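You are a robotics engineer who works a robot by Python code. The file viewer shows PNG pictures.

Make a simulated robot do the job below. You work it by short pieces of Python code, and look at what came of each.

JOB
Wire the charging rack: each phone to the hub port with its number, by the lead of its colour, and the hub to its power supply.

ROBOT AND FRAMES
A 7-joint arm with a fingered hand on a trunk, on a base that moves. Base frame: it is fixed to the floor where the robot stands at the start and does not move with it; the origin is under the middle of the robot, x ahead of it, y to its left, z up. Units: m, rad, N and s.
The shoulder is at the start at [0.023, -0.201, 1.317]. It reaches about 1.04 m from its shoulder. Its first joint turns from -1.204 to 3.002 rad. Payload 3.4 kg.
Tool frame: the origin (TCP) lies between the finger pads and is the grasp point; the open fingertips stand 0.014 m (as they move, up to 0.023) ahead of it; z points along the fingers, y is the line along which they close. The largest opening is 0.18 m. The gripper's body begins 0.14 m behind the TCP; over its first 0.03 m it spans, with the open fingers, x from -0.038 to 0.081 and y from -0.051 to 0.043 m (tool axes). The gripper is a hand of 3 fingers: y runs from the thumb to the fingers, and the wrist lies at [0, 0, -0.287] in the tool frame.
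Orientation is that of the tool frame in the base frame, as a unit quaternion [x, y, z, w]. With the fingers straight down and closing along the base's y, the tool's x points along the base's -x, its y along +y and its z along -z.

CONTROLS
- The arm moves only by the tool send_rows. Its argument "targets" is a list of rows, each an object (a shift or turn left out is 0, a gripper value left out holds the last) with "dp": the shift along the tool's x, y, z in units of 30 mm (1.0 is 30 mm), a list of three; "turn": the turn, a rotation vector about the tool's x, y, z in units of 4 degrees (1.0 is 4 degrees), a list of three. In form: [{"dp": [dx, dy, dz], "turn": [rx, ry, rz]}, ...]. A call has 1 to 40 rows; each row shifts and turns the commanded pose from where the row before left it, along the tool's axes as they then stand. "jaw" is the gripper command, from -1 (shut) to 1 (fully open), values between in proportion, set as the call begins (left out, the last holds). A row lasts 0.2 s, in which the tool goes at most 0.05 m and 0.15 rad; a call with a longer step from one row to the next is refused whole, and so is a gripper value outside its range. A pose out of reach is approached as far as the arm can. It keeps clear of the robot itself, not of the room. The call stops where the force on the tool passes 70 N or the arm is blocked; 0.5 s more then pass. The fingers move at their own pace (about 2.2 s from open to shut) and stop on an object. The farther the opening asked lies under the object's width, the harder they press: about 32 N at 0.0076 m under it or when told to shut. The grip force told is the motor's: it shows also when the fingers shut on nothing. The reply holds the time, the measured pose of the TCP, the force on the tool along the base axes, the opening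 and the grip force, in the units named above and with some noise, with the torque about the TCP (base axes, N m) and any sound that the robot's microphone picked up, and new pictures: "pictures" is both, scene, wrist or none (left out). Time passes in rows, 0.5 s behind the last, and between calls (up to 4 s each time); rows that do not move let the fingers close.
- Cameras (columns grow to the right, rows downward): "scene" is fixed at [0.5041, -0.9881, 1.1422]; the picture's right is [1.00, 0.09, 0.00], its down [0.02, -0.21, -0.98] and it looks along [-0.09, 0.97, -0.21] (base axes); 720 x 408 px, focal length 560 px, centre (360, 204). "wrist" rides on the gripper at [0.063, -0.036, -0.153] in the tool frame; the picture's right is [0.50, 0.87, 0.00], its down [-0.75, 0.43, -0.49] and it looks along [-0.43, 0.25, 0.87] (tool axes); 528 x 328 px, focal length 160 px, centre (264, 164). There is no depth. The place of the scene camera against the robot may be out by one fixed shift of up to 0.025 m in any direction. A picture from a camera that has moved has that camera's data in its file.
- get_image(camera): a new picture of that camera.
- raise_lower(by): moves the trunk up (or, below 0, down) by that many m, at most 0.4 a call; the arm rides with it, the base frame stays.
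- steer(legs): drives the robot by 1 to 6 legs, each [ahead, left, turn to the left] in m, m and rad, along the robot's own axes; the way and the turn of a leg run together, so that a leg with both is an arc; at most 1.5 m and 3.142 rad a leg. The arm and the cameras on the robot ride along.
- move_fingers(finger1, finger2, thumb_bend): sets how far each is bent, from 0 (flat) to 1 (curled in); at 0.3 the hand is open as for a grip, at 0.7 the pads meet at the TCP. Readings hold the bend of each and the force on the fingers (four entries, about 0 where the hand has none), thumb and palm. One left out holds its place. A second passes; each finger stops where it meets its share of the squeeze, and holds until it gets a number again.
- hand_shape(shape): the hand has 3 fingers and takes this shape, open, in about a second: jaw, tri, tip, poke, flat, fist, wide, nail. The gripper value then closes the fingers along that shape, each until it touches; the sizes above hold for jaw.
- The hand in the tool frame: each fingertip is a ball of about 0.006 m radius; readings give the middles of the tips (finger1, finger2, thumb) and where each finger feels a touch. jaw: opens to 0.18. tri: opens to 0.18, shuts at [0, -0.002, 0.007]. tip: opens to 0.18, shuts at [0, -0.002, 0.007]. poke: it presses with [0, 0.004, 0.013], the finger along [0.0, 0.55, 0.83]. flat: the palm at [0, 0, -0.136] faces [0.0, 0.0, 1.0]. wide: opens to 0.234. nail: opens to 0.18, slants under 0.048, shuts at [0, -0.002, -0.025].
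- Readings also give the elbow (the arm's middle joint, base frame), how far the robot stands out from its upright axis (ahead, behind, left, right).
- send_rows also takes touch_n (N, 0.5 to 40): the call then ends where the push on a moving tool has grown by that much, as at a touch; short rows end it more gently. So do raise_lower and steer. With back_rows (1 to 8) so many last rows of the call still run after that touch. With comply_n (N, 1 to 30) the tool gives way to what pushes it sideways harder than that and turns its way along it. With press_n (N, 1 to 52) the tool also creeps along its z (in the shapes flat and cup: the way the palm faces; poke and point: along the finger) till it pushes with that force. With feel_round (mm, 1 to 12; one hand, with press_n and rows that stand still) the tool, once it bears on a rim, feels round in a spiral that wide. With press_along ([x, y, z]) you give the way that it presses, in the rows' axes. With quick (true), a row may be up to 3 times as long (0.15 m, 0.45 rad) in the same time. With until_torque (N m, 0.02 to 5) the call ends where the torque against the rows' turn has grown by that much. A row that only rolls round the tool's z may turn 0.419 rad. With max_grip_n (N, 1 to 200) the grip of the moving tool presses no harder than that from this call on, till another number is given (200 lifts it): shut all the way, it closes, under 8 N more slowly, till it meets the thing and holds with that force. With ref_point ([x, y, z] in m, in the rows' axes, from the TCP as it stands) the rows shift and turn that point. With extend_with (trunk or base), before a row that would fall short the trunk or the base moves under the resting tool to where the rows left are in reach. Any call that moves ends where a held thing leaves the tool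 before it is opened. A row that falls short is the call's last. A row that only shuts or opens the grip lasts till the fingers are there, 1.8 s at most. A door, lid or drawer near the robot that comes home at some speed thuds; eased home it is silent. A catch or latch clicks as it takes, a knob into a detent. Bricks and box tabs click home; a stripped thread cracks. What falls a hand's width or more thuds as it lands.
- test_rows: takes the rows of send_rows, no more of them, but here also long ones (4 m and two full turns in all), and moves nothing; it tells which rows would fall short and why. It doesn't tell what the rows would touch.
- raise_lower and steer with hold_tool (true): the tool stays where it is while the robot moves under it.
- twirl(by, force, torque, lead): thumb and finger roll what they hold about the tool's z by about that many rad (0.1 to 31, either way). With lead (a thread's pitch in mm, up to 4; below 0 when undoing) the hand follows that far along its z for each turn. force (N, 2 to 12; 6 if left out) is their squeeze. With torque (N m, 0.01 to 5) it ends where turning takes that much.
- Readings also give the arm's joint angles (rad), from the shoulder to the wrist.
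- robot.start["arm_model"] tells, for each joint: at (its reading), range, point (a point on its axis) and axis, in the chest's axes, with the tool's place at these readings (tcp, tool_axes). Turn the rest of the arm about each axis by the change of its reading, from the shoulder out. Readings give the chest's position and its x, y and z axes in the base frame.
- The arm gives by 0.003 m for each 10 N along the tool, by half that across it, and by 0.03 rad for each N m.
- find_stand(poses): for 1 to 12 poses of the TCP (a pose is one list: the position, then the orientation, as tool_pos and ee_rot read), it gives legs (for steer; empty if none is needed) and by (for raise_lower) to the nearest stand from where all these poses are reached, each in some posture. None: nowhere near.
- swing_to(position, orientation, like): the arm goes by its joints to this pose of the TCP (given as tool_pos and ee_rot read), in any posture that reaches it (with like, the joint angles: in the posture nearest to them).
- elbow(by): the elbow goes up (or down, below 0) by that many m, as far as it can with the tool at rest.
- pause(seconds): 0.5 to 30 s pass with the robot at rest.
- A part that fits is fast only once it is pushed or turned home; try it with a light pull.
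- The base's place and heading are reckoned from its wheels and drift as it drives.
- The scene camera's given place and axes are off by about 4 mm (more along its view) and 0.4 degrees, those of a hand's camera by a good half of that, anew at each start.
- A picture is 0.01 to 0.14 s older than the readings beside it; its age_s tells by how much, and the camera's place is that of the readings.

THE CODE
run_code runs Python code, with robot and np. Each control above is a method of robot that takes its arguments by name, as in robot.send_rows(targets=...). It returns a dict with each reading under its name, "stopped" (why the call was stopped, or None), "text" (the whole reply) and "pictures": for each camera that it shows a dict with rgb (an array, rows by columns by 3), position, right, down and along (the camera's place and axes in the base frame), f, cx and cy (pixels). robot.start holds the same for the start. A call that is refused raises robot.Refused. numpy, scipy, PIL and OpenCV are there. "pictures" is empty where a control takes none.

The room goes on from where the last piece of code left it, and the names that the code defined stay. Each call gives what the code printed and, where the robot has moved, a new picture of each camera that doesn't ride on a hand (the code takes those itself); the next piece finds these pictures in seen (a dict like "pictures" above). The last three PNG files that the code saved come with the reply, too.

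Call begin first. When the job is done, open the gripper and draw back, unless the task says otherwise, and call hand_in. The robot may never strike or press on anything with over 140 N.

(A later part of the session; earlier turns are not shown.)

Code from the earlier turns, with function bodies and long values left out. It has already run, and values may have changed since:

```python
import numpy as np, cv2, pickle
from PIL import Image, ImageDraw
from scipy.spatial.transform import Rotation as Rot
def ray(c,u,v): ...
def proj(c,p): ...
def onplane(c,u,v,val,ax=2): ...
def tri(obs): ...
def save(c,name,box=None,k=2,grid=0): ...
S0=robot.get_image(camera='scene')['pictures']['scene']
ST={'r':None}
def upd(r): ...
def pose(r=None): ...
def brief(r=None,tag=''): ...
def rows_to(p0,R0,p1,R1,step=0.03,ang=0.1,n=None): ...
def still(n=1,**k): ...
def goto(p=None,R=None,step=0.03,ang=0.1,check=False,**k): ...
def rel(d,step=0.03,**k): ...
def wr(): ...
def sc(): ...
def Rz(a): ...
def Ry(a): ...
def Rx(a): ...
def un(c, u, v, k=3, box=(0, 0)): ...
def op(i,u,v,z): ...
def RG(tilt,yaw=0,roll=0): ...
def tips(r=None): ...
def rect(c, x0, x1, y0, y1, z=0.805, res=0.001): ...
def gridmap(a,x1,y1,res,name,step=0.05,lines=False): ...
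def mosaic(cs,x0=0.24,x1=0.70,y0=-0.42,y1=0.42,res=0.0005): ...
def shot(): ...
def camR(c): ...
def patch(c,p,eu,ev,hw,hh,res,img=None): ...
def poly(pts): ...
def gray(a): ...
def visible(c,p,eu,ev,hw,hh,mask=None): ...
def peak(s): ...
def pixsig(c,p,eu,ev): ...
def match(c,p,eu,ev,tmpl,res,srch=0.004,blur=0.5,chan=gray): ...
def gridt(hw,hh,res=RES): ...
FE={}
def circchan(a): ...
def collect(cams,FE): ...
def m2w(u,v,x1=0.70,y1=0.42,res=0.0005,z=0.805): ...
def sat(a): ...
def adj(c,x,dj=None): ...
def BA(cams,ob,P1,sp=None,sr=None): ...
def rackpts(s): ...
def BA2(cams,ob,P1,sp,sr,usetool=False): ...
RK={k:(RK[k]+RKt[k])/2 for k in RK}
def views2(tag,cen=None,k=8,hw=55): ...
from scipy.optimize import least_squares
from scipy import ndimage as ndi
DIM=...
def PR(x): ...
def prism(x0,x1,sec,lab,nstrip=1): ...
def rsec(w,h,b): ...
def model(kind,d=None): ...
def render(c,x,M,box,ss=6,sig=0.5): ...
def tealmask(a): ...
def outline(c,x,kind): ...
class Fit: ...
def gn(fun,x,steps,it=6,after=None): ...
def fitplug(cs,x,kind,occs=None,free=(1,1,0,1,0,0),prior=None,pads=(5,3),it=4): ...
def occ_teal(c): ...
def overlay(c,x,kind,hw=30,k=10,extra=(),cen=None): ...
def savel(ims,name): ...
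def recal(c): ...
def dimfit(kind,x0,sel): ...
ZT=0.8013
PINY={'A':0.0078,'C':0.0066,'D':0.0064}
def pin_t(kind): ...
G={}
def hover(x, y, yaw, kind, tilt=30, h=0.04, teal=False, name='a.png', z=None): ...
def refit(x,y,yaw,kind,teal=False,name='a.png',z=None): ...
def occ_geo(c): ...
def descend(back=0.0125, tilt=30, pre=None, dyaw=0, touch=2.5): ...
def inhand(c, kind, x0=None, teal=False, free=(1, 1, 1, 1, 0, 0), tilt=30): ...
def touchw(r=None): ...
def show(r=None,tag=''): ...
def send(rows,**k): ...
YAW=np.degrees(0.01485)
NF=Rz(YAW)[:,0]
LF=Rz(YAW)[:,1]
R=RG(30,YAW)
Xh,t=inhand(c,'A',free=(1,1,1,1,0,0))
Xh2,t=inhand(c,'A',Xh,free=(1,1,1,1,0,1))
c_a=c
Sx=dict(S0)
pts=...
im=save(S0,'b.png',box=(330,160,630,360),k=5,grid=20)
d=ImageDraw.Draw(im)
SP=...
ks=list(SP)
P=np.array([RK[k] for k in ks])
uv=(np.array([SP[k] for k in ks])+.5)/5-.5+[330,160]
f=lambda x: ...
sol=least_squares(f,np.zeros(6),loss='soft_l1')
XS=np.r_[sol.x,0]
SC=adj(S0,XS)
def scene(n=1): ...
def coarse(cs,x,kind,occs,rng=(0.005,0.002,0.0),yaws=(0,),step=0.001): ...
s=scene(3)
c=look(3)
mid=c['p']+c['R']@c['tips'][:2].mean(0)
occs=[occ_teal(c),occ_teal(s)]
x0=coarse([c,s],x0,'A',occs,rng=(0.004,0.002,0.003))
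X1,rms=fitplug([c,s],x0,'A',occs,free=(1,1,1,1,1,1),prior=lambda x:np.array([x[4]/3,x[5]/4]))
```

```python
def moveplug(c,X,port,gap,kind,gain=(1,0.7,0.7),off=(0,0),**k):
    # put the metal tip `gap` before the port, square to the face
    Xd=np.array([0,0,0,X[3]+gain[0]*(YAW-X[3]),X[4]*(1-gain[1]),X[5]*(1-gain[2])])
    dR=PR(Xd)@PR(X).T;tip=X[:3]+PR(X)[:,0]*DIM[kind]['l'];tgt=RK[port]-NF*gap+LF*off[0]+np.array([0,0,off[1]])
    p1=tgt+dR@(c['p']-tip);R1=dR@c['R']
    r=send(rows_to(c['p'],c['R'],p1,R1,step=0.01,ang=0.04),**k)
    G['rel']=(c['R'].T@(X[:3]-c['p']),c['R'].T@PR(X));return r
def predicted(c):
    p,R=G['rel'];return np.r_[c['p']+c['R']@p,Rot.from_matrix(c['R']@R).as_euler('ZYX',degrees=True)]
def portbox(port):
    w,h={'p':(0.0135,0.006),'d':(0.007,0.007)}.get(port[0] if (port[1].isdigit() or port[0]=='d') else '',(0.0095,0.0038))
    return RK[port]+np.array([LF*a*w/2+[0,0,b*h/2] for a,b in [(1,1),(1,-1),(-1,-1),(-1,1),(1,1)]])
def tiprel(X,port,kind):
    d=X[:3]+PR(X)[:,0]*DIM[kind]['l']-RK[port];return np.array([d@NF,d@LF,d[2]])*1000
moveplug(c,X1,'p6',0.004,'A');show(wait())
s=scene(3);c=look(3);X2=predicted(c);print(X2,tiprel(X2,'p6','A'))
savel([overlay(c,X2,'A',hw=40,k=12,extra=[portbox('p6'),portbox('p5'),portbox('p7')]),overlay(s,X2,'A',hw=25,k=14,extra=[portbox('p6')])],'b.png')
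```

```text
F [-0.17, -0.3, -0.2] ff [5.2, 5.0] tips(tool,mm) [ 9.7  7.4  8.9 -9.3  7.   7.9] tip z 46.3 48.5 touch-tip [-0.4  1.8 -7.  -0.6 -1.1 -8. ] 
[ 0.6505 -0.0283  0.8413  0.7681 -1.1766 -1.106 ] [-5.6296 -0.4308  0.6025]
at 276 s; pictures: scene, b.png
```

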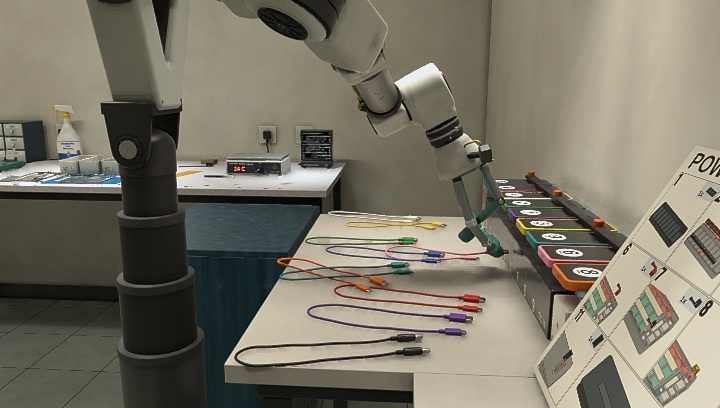

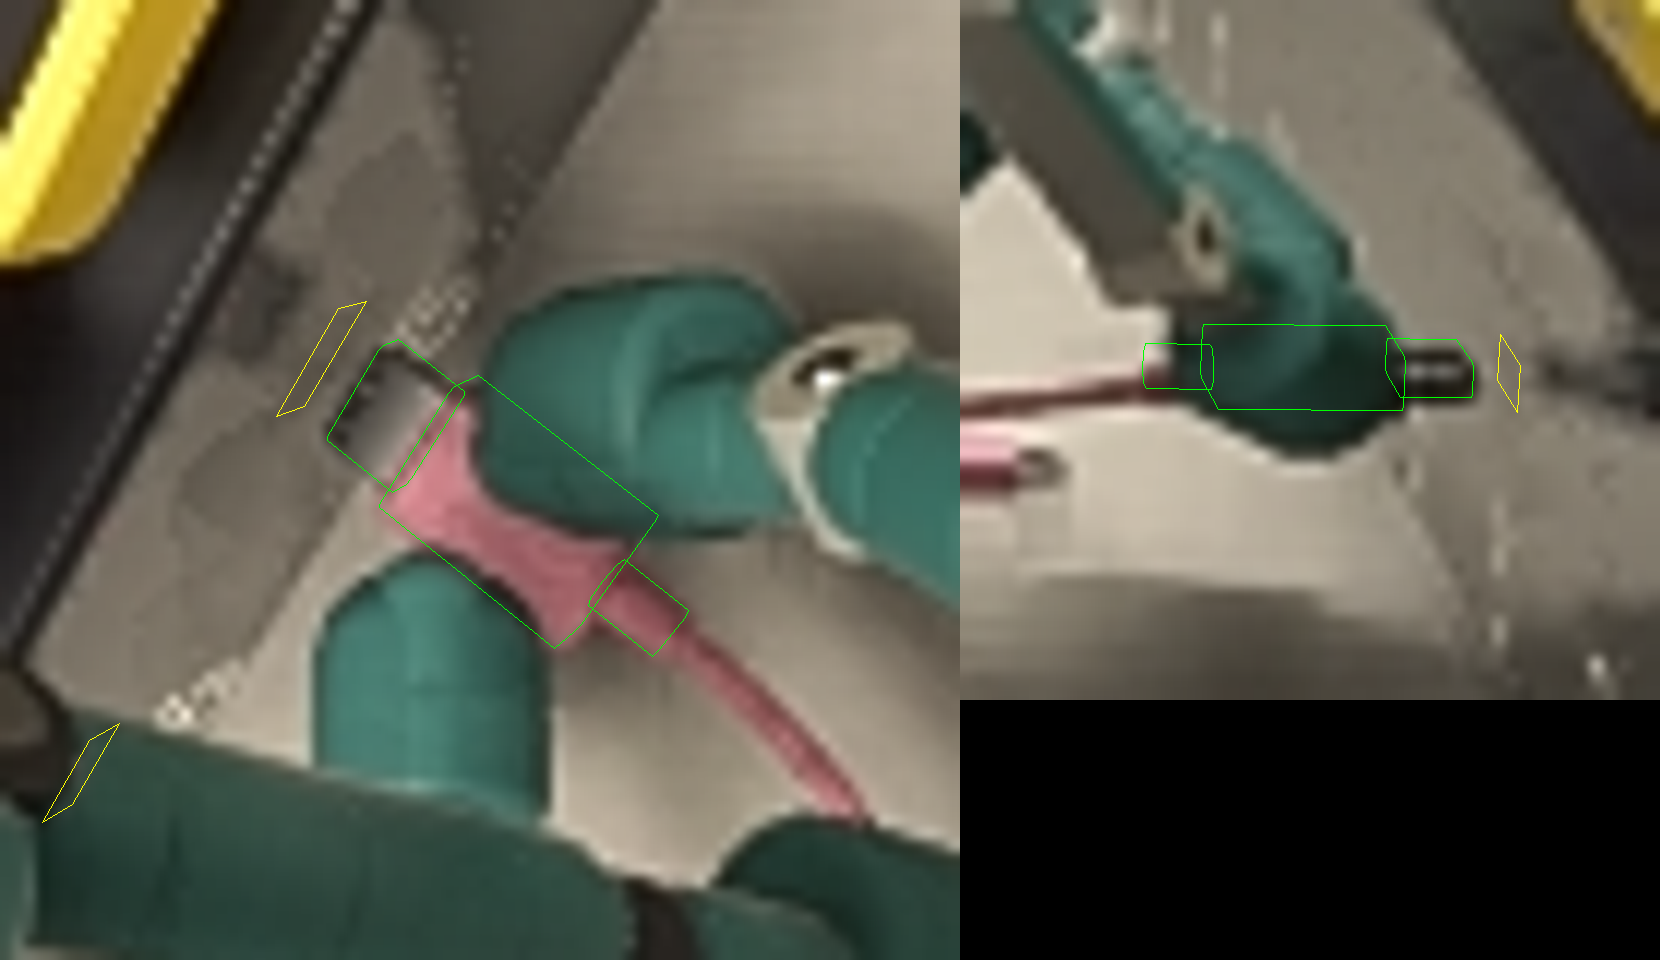

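```python
def state(port,kind,name='b.png',n=2,hw=32):
    s=scene(n);c=look(n);X=predicted(c);print('pred tip (in,left,up)',tiprel(X,port,kind).round(1),X[3:].round(1))
    savel([overlay(c,X,kind,hw=hw,k=10,extra=[portbox(port)]),overlay(s,X,kind,hw=20,k=hw//2,extra=[portbox(port)])],name);return s,c,X
rel(NF*0.003+LF*0.0004,step=0.002)
r=rel(NF*0.007,step=0.0005,touch_n=2.0);print(r['stopped']);show(wait())
s,c,X=state('p6','A')
```

```text
stopped in row 11: the force on the tool changed by as much as was asked; the commanded pose now lies on the row's line, as far along as the tool got
 F [-0.72, 0.22, -0.21] ff [5.3, 5.5] tips(tool,mm) [ 9.8  9.5  8.4 -8.7  8.8  8.4] tip z 46.5 48.0 touch-tip [ 0.8  1.9 -6.9  0.4  0.2 -8. ] 
pred tip (in,left,up) [ 1.3 -0.6  1.2] [ 0.8 -1.2 -1. ]
at 280 s; pictures: scene, b.png
```

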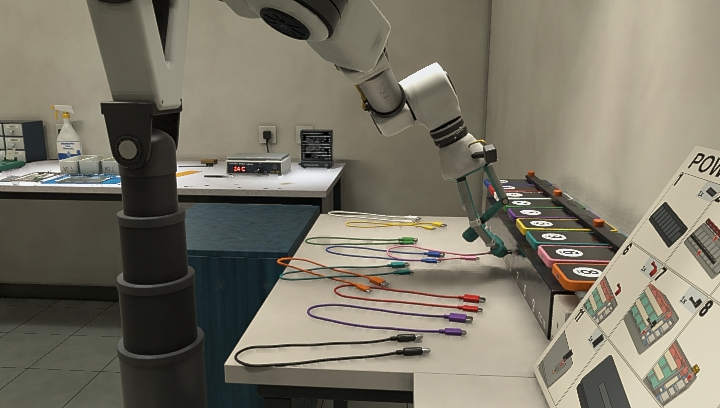

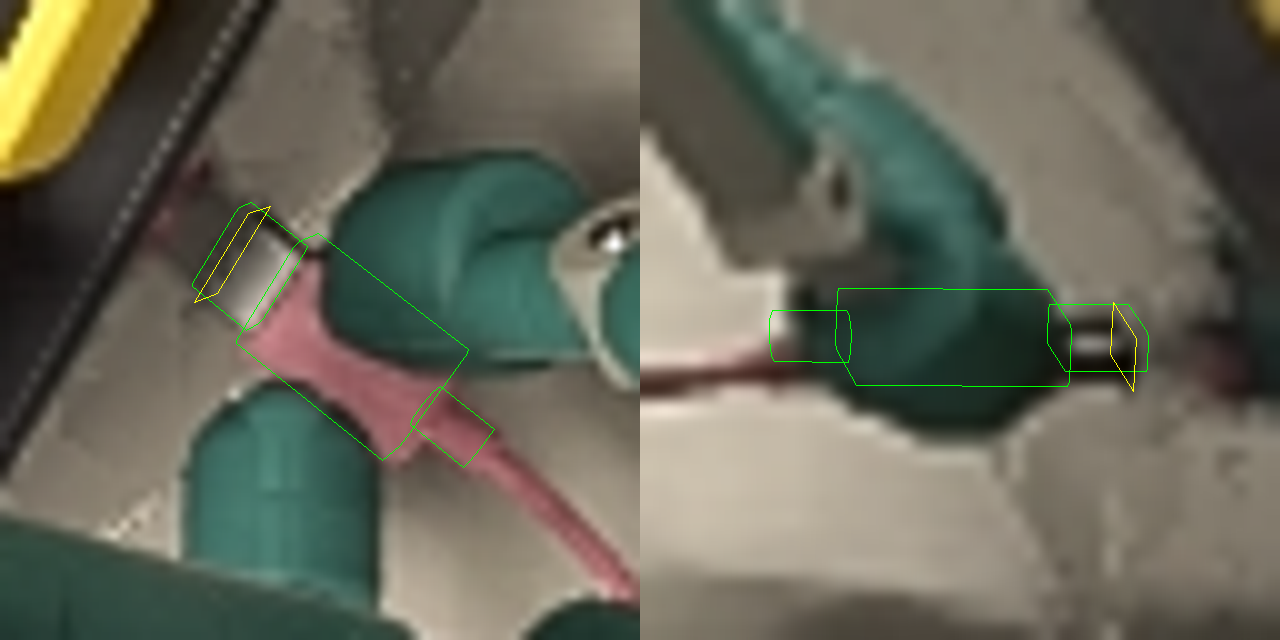

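```python
FE2={}
for k,(p,eu,ev,t,res) in FE.items(): FE2[k]=(RK[k] if k in RK else p,-LF,ev if k[0]!='c' else -NF,t,res)
def localize(c,verbose=True,skip=()):
    occ=ndi.binary_dilation(HM2,iterations=2)
    ob=[]
    for k,(p,eu,ev,t,res) in FE2.items():
        if k in skip or not visible(c,p,eu,ev,t.shape[1]*res/2,t.shape[0]*res/2,occ): continue
        su,sv=pixsig(c,p,eu,ev);dig=k[0]=='d' and k[1]!='c'
        if max(su,sv)>(0.003 if k[0]=='c' or dig else 0.0022): continue
        m=match(c,p,eu,ev,t,res,srch=0.003,blur=0.3 if dig else 0.5,chan=circchan if k[0]=='c' else gray)
        if m and m[1]>(0.88 if k[0]=='c' else 0.7): ob.append((k,p,proj(c,m[0])))
    if not ob: print('no marks');return c
    P=np.array([o[1] for o in ob]);uv=np.array([o[2] for o in ob])
    def mk(x): 
        d=dict(c);d.update(mkcam(c['p']+x[:3],Rot.from_rotvec(x[3:]).as_matrix()@c['R'],c['rgb']));return d
    f=lambda x:np.r_[((proj(mk(x),P)-uv)/0.2).ravel(),x[:3]/0.0005,x[3:]/0.001]
    x=least_squares(f,np.zeros(6),loss='soft_l1',x_scale=1e-3).x
    if verbose: print('loc',(x*1000).round(2),{o[0]:(e.round(1).tolist()) for o,e in zip(ob,proj(mk(x),P)-uv)})
    return mk(x)
HM2=np.zeros((328,528),np.uint8)
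for pts in [[(150,328),(185,205),(205,165),(222,160),(235,170),(252,172),(255,150),(272,135),(300,128),(350,143),(365,160),(385,328)]]: cv2.fillPoly(HM2,[np.array(pts)],1)
cl=localize(c);print(tiprel(predicted(cl),'p6','A'))
im=save(c,'a.png',k=3,grid=20);d=ImageDraw.Draw(im);cs_,_=cv2.findContours(HM2,cv2.RETR_LIST,cv2.CHAIN_APPROX_SIMPLE);d.line([tuple(q*3) for q in cs_[0][:,0]],fill=(255,0,0));im.save('a.png')
occs=[occ_teal(c),occ_teal(s)]
X3,rms=fitplug([cl,s],predicted(cl)-[0.0015,0,0.001,0,0,0],'A',occs,free=(1,1,1,1,0,0),pads=(3,2));print(X3,rms,tiprel(X3,'p6','A'))
savel([overlay(cl,X3,'A',extra=[portbox('p6')]),overlay(s,X3,'A',hw=20,k=15,extra=[portbox('p6')])],'b.png')
```

```text
loc [ 0.17  0.34  0.16 -0.04  0.06 -0.16] {'yellow': [-0.2, 0.3], 'cyellow': [0.1, -0.2]}
[ 1.5057 -0.2726  1.314 ]
[ 0.6569 -0.0275  0.8406  1.0792 -1.2044 -1.05  ] 0.7142708519087979 [ 0.7492  0.3545 -0.1225]
at 280 s; pictures: a.png, b.png
```

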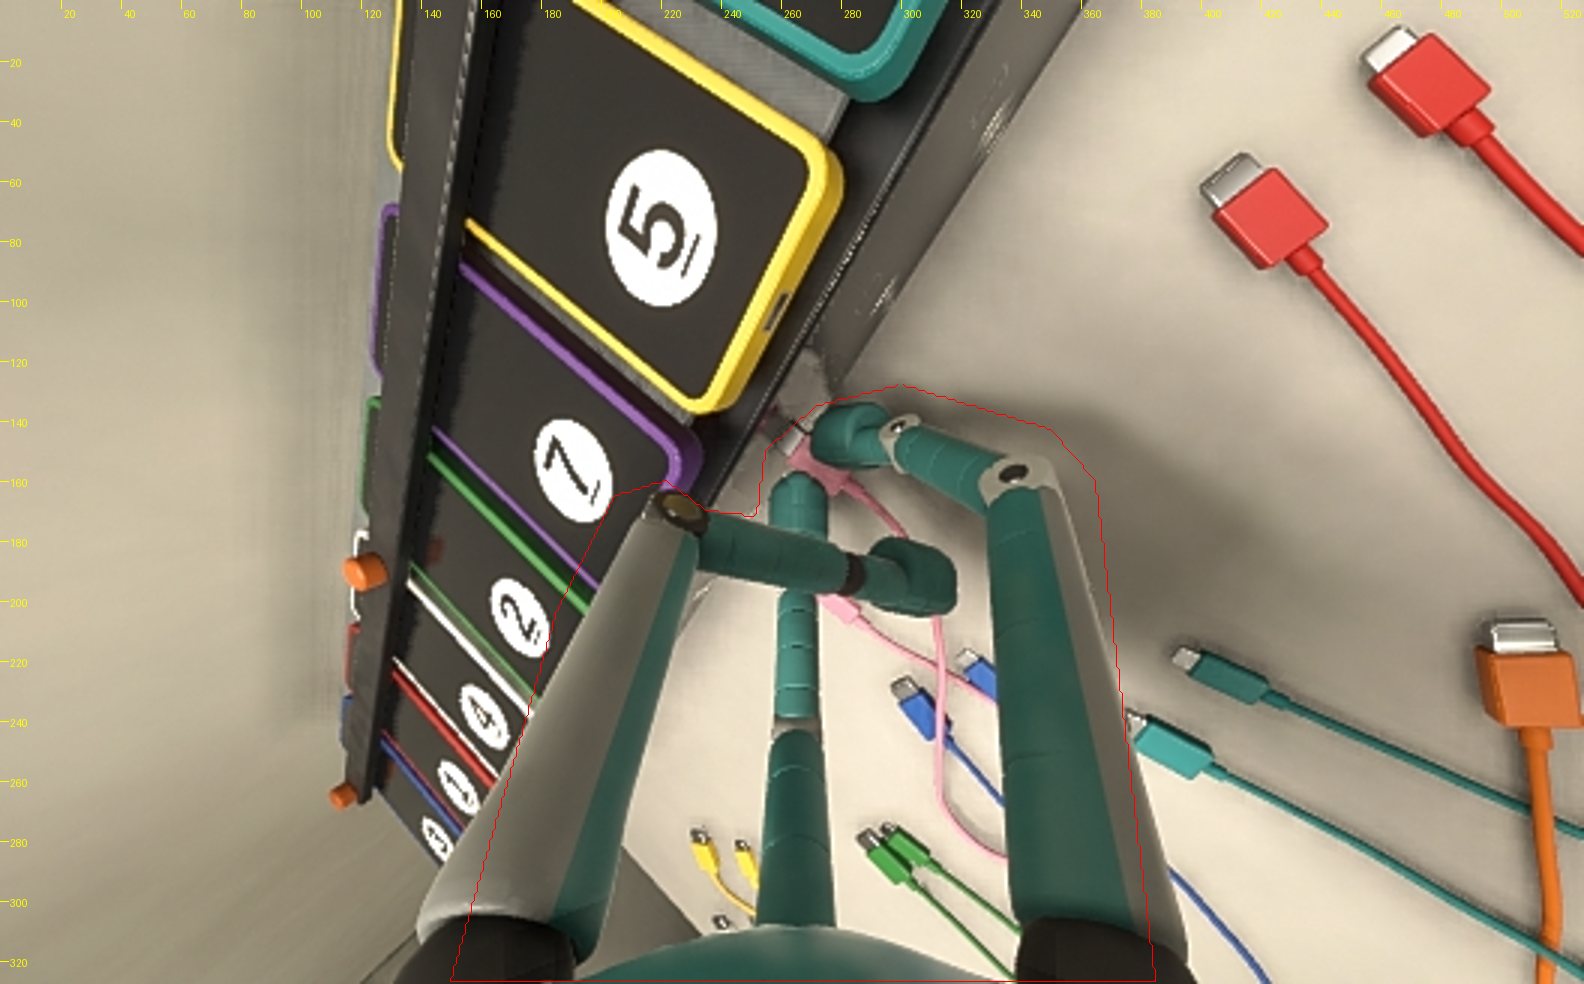

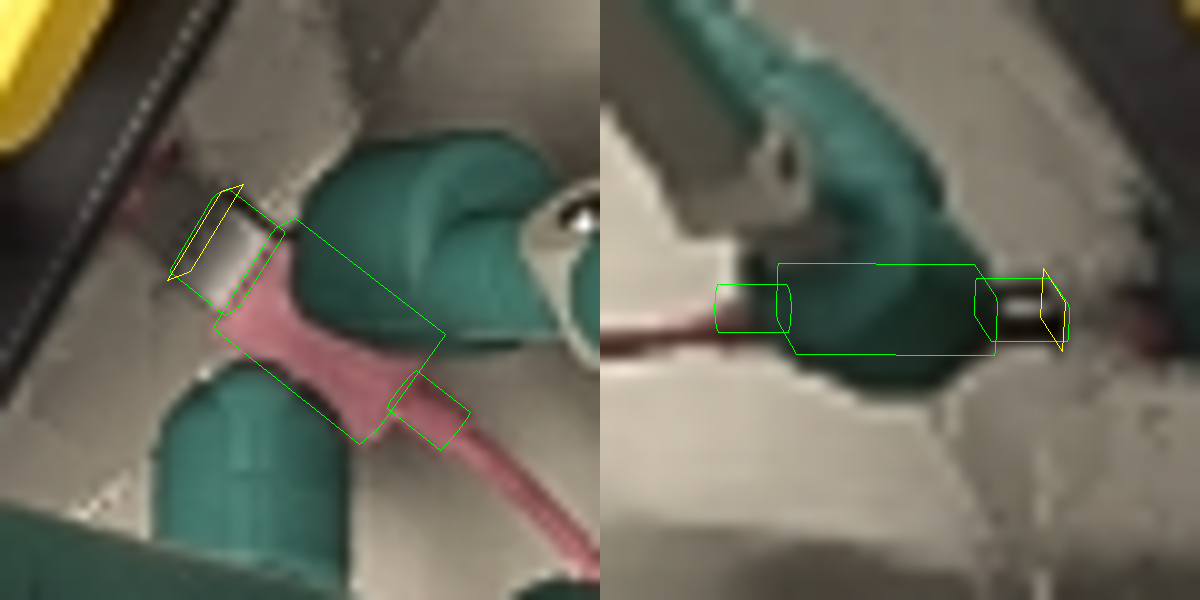

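```python
def show(r=None,tag=''):
    r=r or ST['r'];tw=tips(r)[:2];tc=touchw(r);m=tw.mean(0)
    print(tag,'F',r.get('mean force',r['force']),'ff',r['finger forces'][:2],'tips',(np.array(r['fingertips'][:2])*1000).ravel().round(1),'mid %.1f %.1f h%.1f'%(m[0]*1000,m[1]*1000,(m[2]-ZT)*1000),'tch',((tc-tw)*1000).ravel().round(0),'STOP' if r['stopped'] else '',r.get('sound',''))
for i in range(4):
    r=rel(NF*0.001+[0,0,0.0003],step=0.001);r=wait();show(r)
    if r['mean force'][0]<-4: break
s,c,X=state('p6','A')
print(r['text'])
```

```text
F [-1.99, -0.1, 0.07] ff [5.6, 5.6] tips [ 9.8  9.5  8.4 -8.7  8.8  8.4] mid 645.4 -28.8 h47.2 tch [ 1.  2. -7.  0.  1. -7.]  
 F [-1.37, -0.41, -0.38] ff [5.3, 5.4] tips [ 9.8  9.5  8.4 -9.3  9.3  8.4] mid 648.3 -28.3 h46.3 tch [-1.  2. -8.  1. -1. -8.]  
 F [-2.77, 0.55, -0.52] ff [5.3, 5.8] tips [ 10.1  10.2   8.3 -10.5   9.1   8.3] mid 648.3 -28.3 h47.5 tch [ 1.  3. -8. -1. -2. -8.]  
 F [-1.66, 1.02, 0.49] ff [4.7, 5.3] tips [10.4  9.2  8.  -9.5  9.6  8.4] mid 648.5 -29.5 h48.0 tch [-1.  3. -8.  0. -1. -8.]  
pred tip (in,left,up) [ 4.9 -0.6  1.9] [ 0.9 -1.2 -1.2]
t: 285.0
tool_pos: [0.6529, -0.0296, 0.861]
ee_rot: [0.692, -0.679, 0.149, -0.195]
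force: [-1.3, 1.2, -0.3]
mean force: [-1.66, 1.02, 0.49]
moment: [0.03, 0.01, 0.02]
grip_width: 0.0497
grasp_force: 4.8
shape: fingers
bend: [0.67, 0.67, 1.0]
finger forces: [4.7, 5.3, 0.1, 0.0, 0.0, 0.0]
fingertips: [[0.0104, 0.0092, 0.008], [-0.0095, 0.0096, 0.0084], [0.0, 0.0526, -0.0375]]
touch: [[0.0081, 0.0141, 0.0148], [-0.0077, 0.0132, 0.0151], -]
joint angles: [1.386, 0.496, -1.951, 1.784, 0.735, -1.056, -1.527]
elbow: [0.3677, -0.358, 1.236]
trunk travel left (down, up): [-0.421, 0.121]
robot x, y, heading: [-0.0006, 0.0004, -0.004]
stands out: [0.662, 0.256, 0.239, 0.438]
chest position: [0.0065, -0.0035, 1.3161]
chest axes: [[0.9999, 0.0001, -0.0123], [0.0, 1.0, 0.0031], [0.0123, -0.0031, 0.9999]]
at 285 s; pictures: scene, b.png
```

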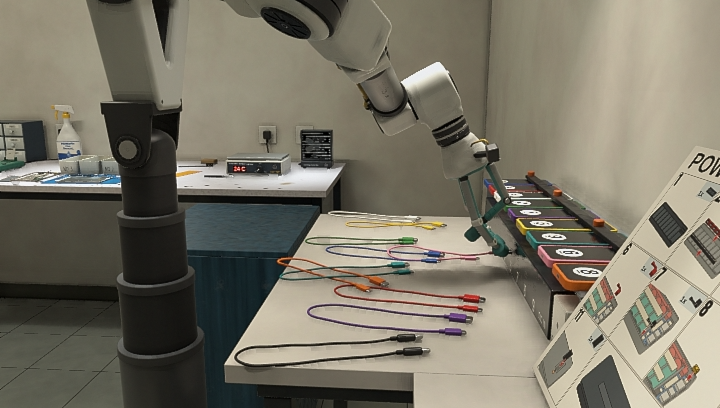

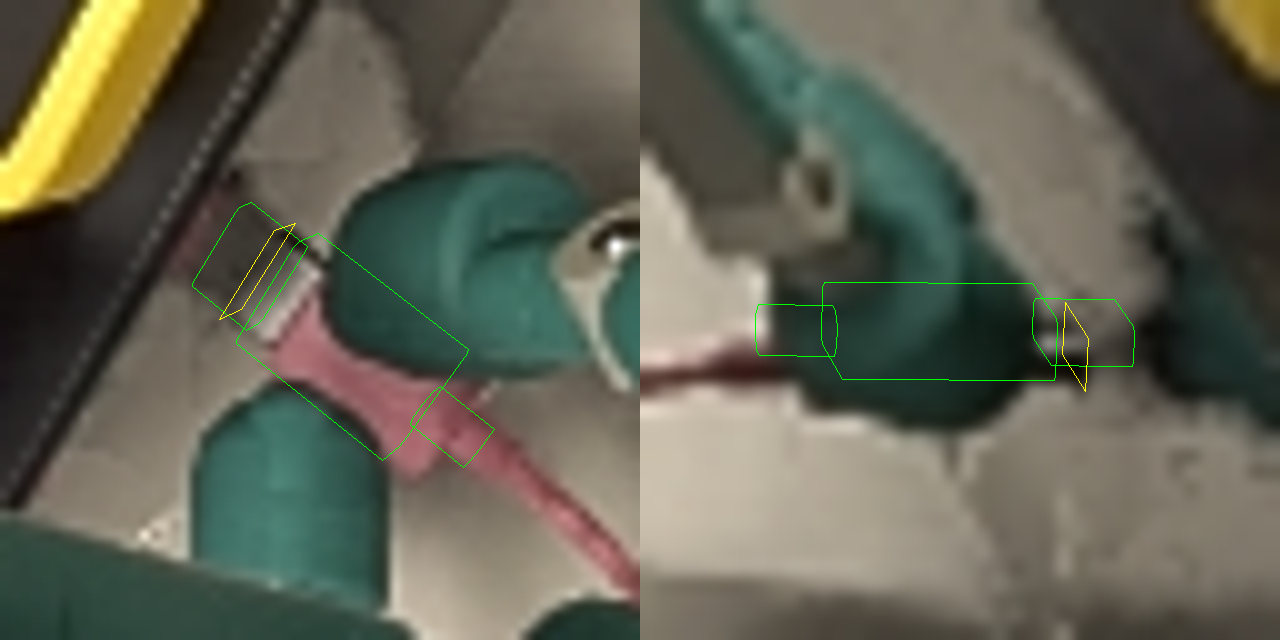

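```python
ims=[]
def crop(c,hw=30,k=8,cen=(268,152)): return np.array(Image.fromarray(c['rgb']).crop((cen[0]-hw,cen[1]-hw,cen[0]+hw,cen[1]+hw)).resize((2*hw*k,2*hw*k),Image.BICUBIC))
for d,tag in [(-NF*0.001,'back'),(LF*0.002,'left'),(-LF*0.002,'mid'),(np.array([0,0,-0.002]),'down')]:
    rel(d,step=0.0005);show(wait(1),tag);ims.append(crop(look(2)))
savel(ims,'a.png')
```

```text
back F [-0.44, -0.18, -0.34] ff [5.2, 4.9] tips [10.4  9.2  8.  -9.6  9.2  8.1] mid 649.0 -27.6 h47.6 tch [-0.  3. -8.  1. -1. -8.]  
left F [-0.63, -0.82, -0.35] ff [5.6, 4.7] tips [ 9.4 10.6  7.6 -8.7  7.9  6.8] mid 647.6 -26.6 h49.1 tch [ 1.  2. -8.  1. -0. -8.]  
mid F [-2.47, 0.9, 0.02] ff [5.0, 5.4] tips [ 9.4 10.6  7.6 -9.   9.2  7.5] mid 646.8 -27.9 h47.4 tch [ 1.  2. -7.  1. -1. -8.]  
down F [-0.94, 0.01, -0.05] ff [4.7, 4.6] tips [10.4  9.6  8.1 -9.   9.2  7.5] mid 649.2 -29.1 h45.7 tch [ 1.  3. -7.  1. -0. -8.]
at 293 s; pictures: scene, a.png
```

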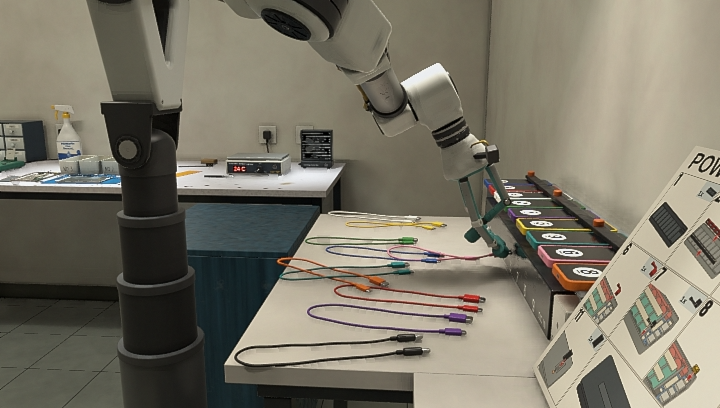

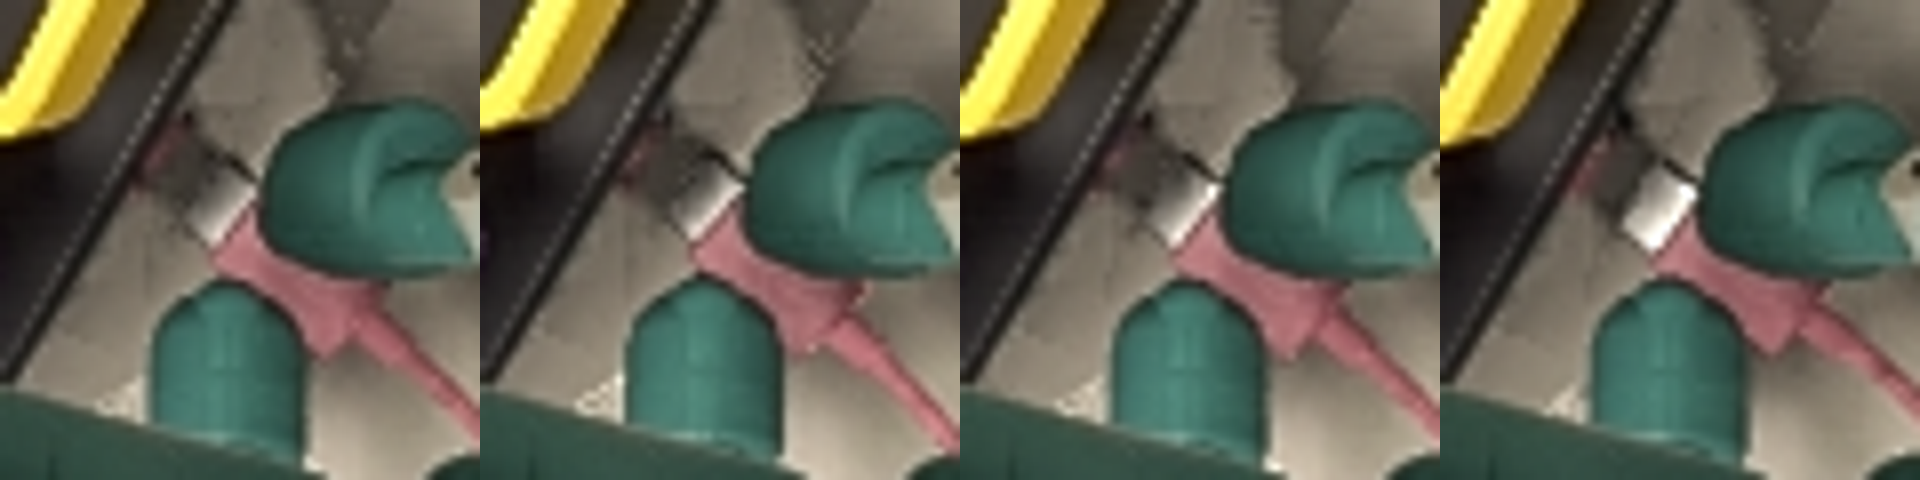

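```python
def path_rows(p0,R0,poses):
    rows=[]
    for p,R in poses:
        rows+=rows_to(p0,R0,p,R,n=1);p0,R0=p,R
    return rows
def rot_about(p0,R0,cen,dR,d=(0,0,0)): return cen+dR@(p0-cen)+np.array(d),dR@R0
p0,R0=pose();cen=RK['p6']
ps=[rot_about(p0,R0,cen,Rx(a),[0,0,dz]) for a,dz in [(0,0.0005),(0,0.001),(-2,.001),(-4,.001),(-6,.001),(-8,.001),(-8,.001),(-6,.001),(-4,.001),(-2,.001),(0,.001),(2,.001),(4,.001),(6,.001),(6,.001),(3,.001),(0,.001),(-2,.001),(-3,.001),(-3,.001)]]
r=send(path_rows(p0,R0,ps),press_n=2,press_along=list(R0.T@NF));print(r['text'][:600]);show(wait())
s,c,X=state('p6','A')
```

```text
!! stopped in row 14: the held thing left the tool; the commanded pose is now the measured one
t: 296.1
tool_pos: [0.6554, -0.0292, 0.8602]
ee_rot: [0.689, -0.682, 0.14, -0.199]
force: [-0.3, 1.0, 0.8]
moment: [-0.01, 0.01, -0.01]
grip_width: 0.049
grasp_force: 0.1
shape: fingers
bend: [0.69, 0.7, 1.0]
finger forces: [0.0, 0.0, 0.0, 0.0, 0.1, 0.0]
fingertips: [[0.0048, 0.0077, 0.0073], [-0.0042, 0.0079, 0.0067], [0.0, 0.0526, -0.0375]]
joint angles: [1.375, 0.506, -1.937, 1.78, 0.738, -1.038, -1.532]
elbow: [0.3652, -0.3625, 1.2316]
joints allow a turn about the tool's z of: [5.934, -1.92]
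trunk travel left (down, up): [-0.421, 0.121]
robot x, y, heading: [-0.0006, 0.0005, -0.004]
stand
 F [-0.02, -0.29, -0.16] ff [0.1, 0.0] tips [ 4.8  7.7  7.3 -4.2  7.9  6.7] mid 651.7 -28.7 h49.3 tch [nan nan nan nan nan nan]  
pred tip (in,left,up) [ 6.5 -0.5  1.6] [ 0.7 -0.9  0. ]
at 297 s; pictures: scene, b.png
```

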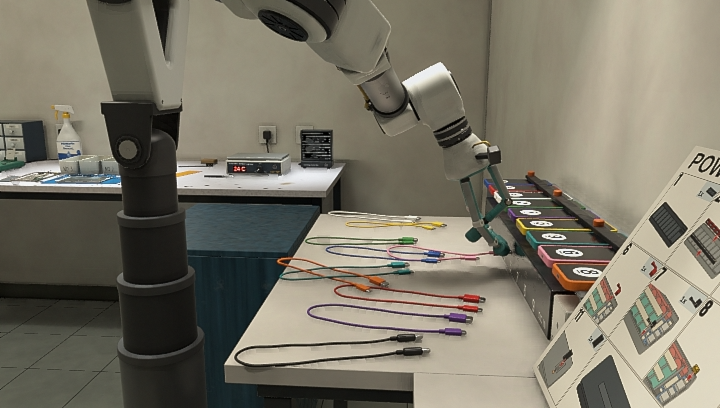

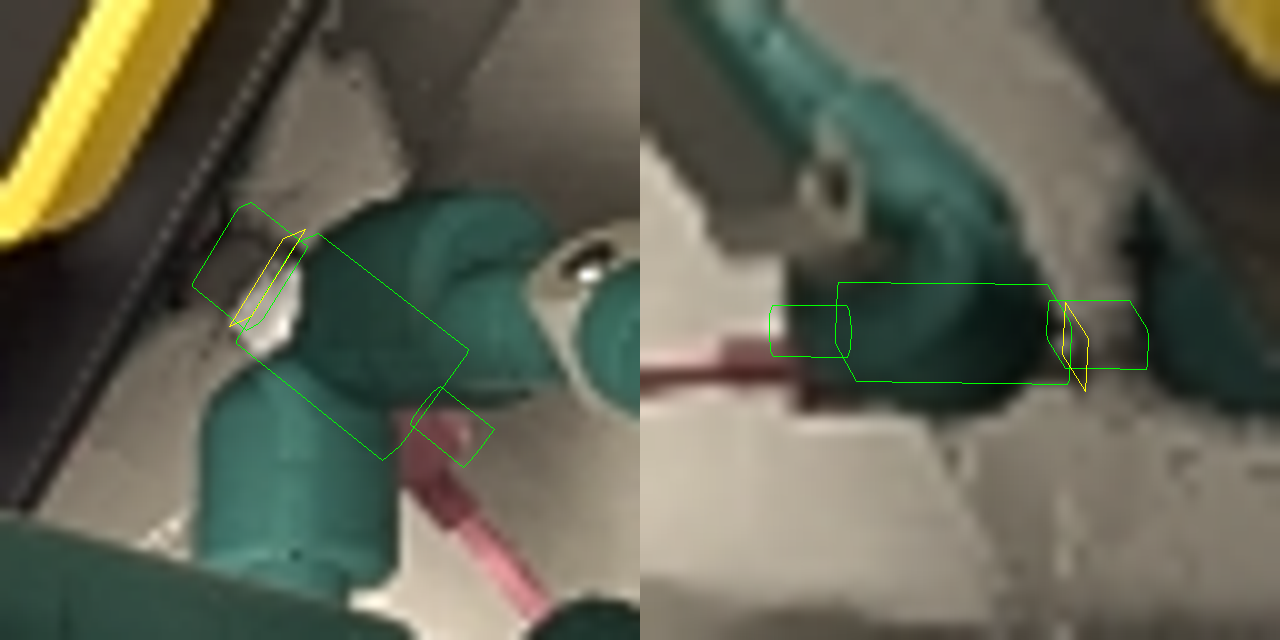

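```python
rel([-0.003,0,0.02],step=0.004);fing(0.6);rel([-0.02,0,0.01],step=0.01);show(wait())
s=scene(3);c=localize(look(3))
x0=np.r_[RK['p6']-NF*0.007,YAW,0,0]
savel([overlay(c,x0,'A',extra=[portbox('p6')]),overlay(s,x0,'A',hw=20,k=15,extra=[portbox('p6')])],'b.png')
```

```text
F [-0.28, 0.32, 0.19] ff [0.0, 0.0] tips [ 26.   14.6   6.5 -24.6  14.4   7.5] mid 622.5 -28.3 h75.3 tch [nan nan nan nan nan nan]  
loc [ 0.19 -0.53  0.06  0.03  0.02 -0.21] {'yellow': [-0.1, 0.2], 'cyellow': [0.1, -0.4]}
at 301 s; pictures: scene, b.png
```

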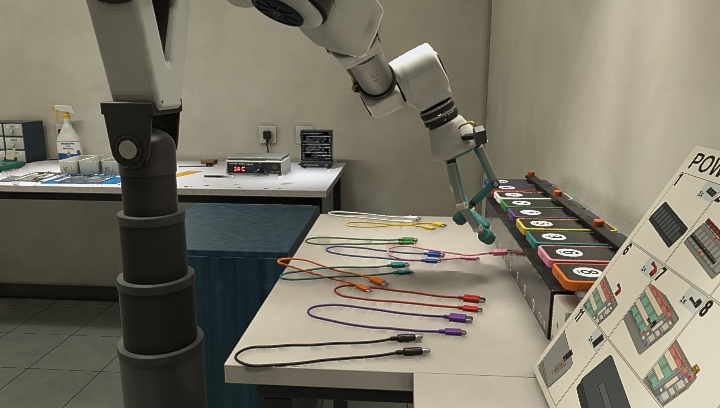

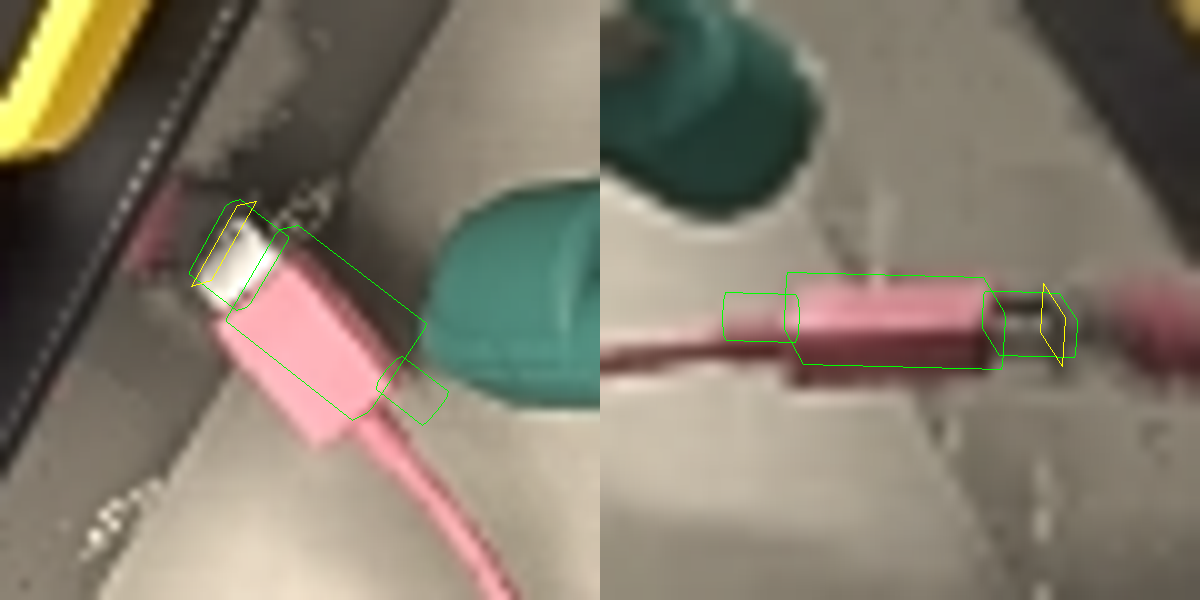

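```python
def occ_face(c,port,depth=0.001):
    # hide what lies beyond the face (its mirror image)
    m=np.zeros(c['rgb'].shape[:2],np.uint8)
    P=np.array([RK[port]+NF*a+LF*b+[0,0,z] for a in(-depth,0.03) for b in(-0.012,0.012) for z in (-0.003,0.003)])
    cv2.fillConvexPoly(m,cv2.convexHull(proj(c,P).round().astype(np.int32))[:,0],1);return m>0
def tipprior(port,kind,sd=0.0007,roll=3):
    def f(x):
        R=PR(x);t=((RK[port]-x[:3])@NF)/(R[:,0]@NF);q=x[:3]+R[:,0]*t-RK[port]
        return np.array([q@LF/sd,q[2]/sd,x[5]/roll])*2
    return f
x0=np.r_[RK['p6']-NF*0.008+[0,0.0015,-0.001],-10,-6,0]
occs=[occ_teal(c)|occ_face(c,'p6'),occ_teal(s)|occ_face(s,'p6')]
X4,rms=fitplug([c,s],x0,'A',occs,free=(1,1,1,1,1,1),prior=tipprior('p6','A'));print(X4,rms,tiprel(X4,'p6','A'))
savel([overlay(c,X4,'A',extra=[portbox('p6')]),overlay(s,X4,'A',hw=20,k=15,extra=[portbox('p6')])],'b.png')
```

```text
[  0.6581  -0.0252   0.8392 -16.9583  -9.8466   2.2777] 0.38340760147456043 [ 1.4262  0.0552 -0.1746]
at 301 s; pictures: b.png
```

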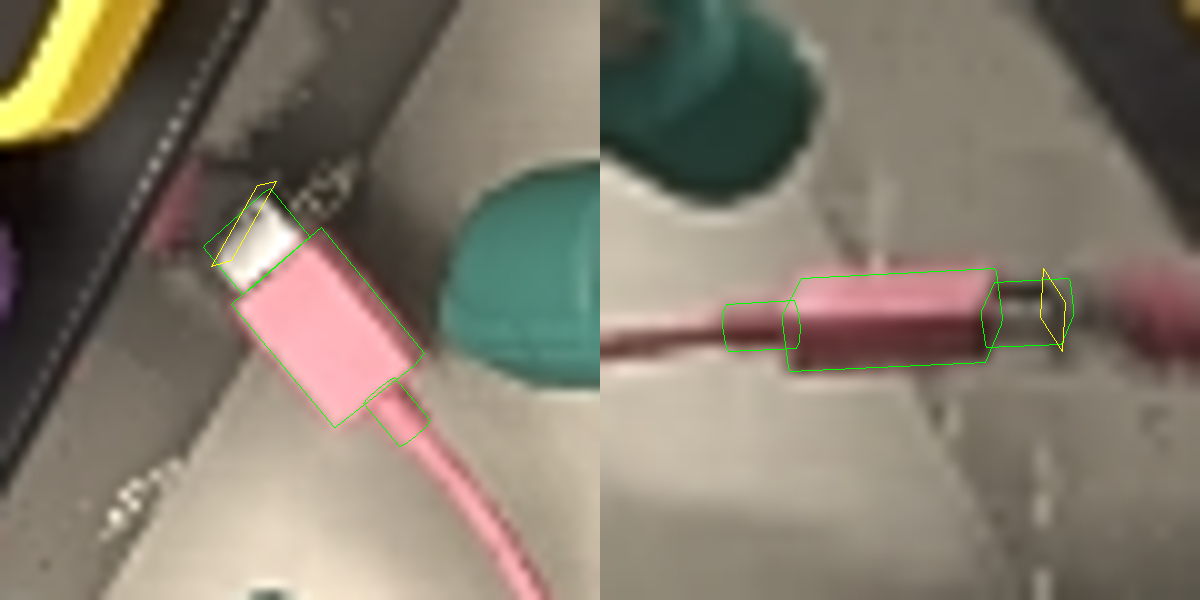

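```python
def regrasp(c,X,kind,back=0.015,tilt=30,dz=0.0,b=0.69,pre=0.63):
    R=Rz(X[3])@Ry(X[4])@RG(tilt);Rp=PR(X);tgt=X[:3]-Rp[:,0]*back+[0,0,dz];pin=np.array([0,PINY[kind]-0.0005,0.0075])
    p1=tgt-R@pin;up=np.array([0,0,0.022])
    send(rows_to(c['p'],c['R'],p1+up,R,step=0.01,ang=0.05));fing(pre)
    c2=look();send(rows_to(c2['p'],c2['R'],p1,R,step=0.004,ang=0.05));still(1)
    c2=look(2);fing(b);show(wait(),'regrasp');return c2
c2=regrasp(c,X4,'A')
s=scene(2);c=localize(look(2))
occs=[occ_teal(c)|occ_face(c,'p6'),occ_teal(s)|occ_face(s,'p6')]
X5,rms=fitplug([c,s],X4,'A',occs,free=(1,1,1,1,1,1),prior=tipprior('p6','A'));print(X5,rms,tiprel(X5,'p6','A'))
savel([crop(c2,k=10),overlay(c,X5,'A',extra=[portbox('p6')]),overlay(s,X5,'A',hw=20,k=15,extra=[portbox('p6')])],'b.png')
```

```text
regrasp F [-1.91, 0.53, -0.32] ff [6.1, 6.1] tips [ 12.4   6.2   8.3 -12.5   6.3   7.3] mid 644.6 -22.3 h36.6 tch [ 2.  4.  1. -0. -5. -1.]  
loc [-0.08 -0.18  0.02  0.45  0.31 -0.25] {'p7': [-0.0, 0.0], 'p8': [-0.0, 0.1], 'yellow': [-0.2, -0.1], 'cyellow': [0.1, -0.1], 'd7': [0.1, 0.0], 'd8': [0.1, 0.1]}
[  0.6581  -0.0254   0.8396 -17.1099  -9.0115   2.4164] 0.5592619374547729 [ 1.4894 -0.2478  0.0956]
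at 308 s; pictures: scene, b.png
```

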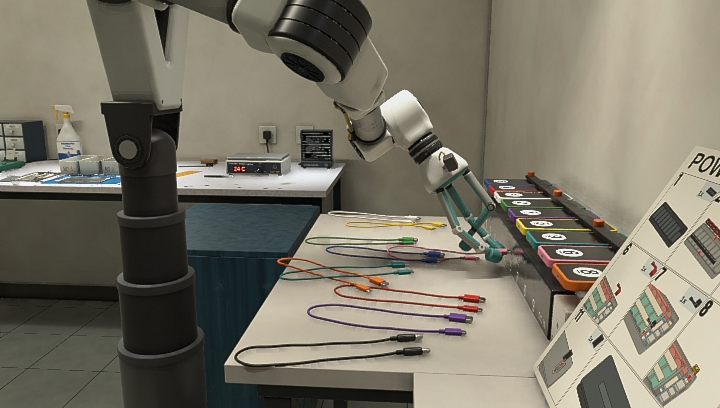

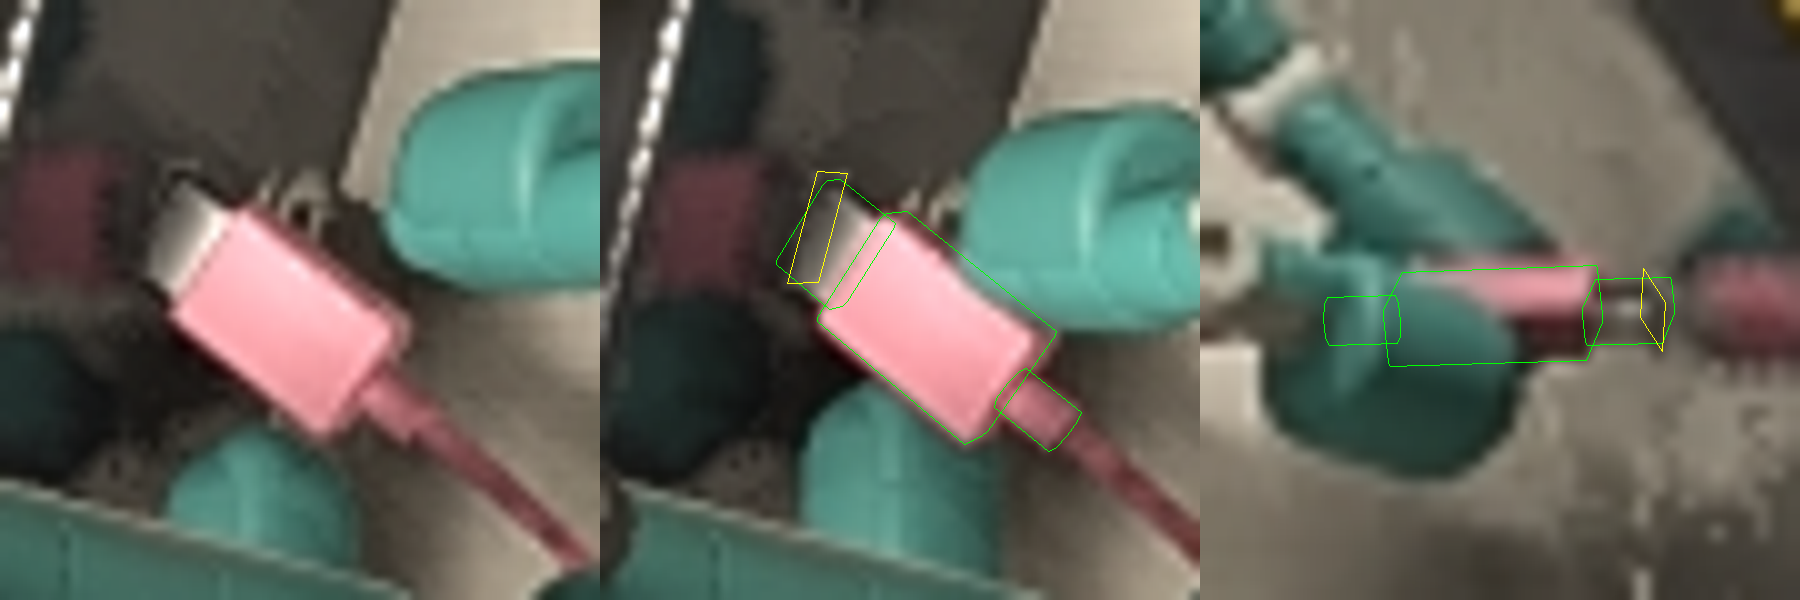

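```python
G['rel']=(c['R'].T@(X5[:3]-c['p']),c['R'].T@PR(X5))
dR=PR([0,0,0,YAW,0,0])@PR(np.r_[X5[:5],0]).T
p1,R1=rot_about(c['p'],c['R'],RK['p6']+NF*0.0005,dR)
r=send(rows_to(c['p'],c['R'],p1,R1,ang=0.025),press_n=2,press_along=list(R1.T@NF));show(wait(),'straight')
s,c,X=state('p6','A','a.png')
for i in range(5):
    r=rel(NF*0.001+[0,0,0.0003],step=0.001);r=wait();show(r)
    if r['mean force'][0]<-7: break
s,c,X=state('p6','A')
```

```text
straight F [-0.63, 0.17, -0.12] ff [6.0, 5.8] tips [ 11.8   7.3   8.2 -12.5   6.3   7.3] mid 643.4 -27.3 h39.6 tch [ 0.  3. -0. -0. -5. -0.]  
pred tip (in,left,up) [1.8 0.8 0. ] [ 0.9 -0.2  2.6]
 F [-1.73, 0.21, -0.52] ff [6.1, 6.0] tips [ 11.8   7.3   8.2 -12.5   6.3   7.3] mid 642.6 -27.6 h40.3 tch [-0.  4.  1.  1. -5. -1.]  
 F [-2.65, 0.05, -0.3] ff [6.2, 5.8] tips [ 11.8   7.3   8.2 -12.5   6.3   7.3] mid 642.8 -27.6 h40.3 tch [-0.  3.  0. -0. -5. -0.]  
 F [-3.5, -0.33, -0.16] ff [6.4, 5.8] tips [ 12.4   8.    8.8 -12.1   7.3   8.3] mid 644.8 -26.8 h39.7 tch [ 0.  4.  0.  1. -4. -0.]  
 F [-3.5, -0.25, -0.6] ff [6.5, 5.8] tips [ 12.4   8.    8.8 -12.1   7.3   8.3] mid 644.9 -26.8 h39.7 tch [-1.  4.  0.  0. -4.  0.]  
 F [-4.86, -0.16, -0.19] ff [6.5, 5.8] tips [ 11.7   9.    8.2 -12.1   7.9   7.2] mid 644.1 -27.0 h38.9 tch [-0.  4.  1.  1. -4. -2.]  
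pred tip (in,left,up) [4.  2.  0.3] [ 0.9 -0.   2.6]
at 318 s; pictures: scene, a.png, b.png
```

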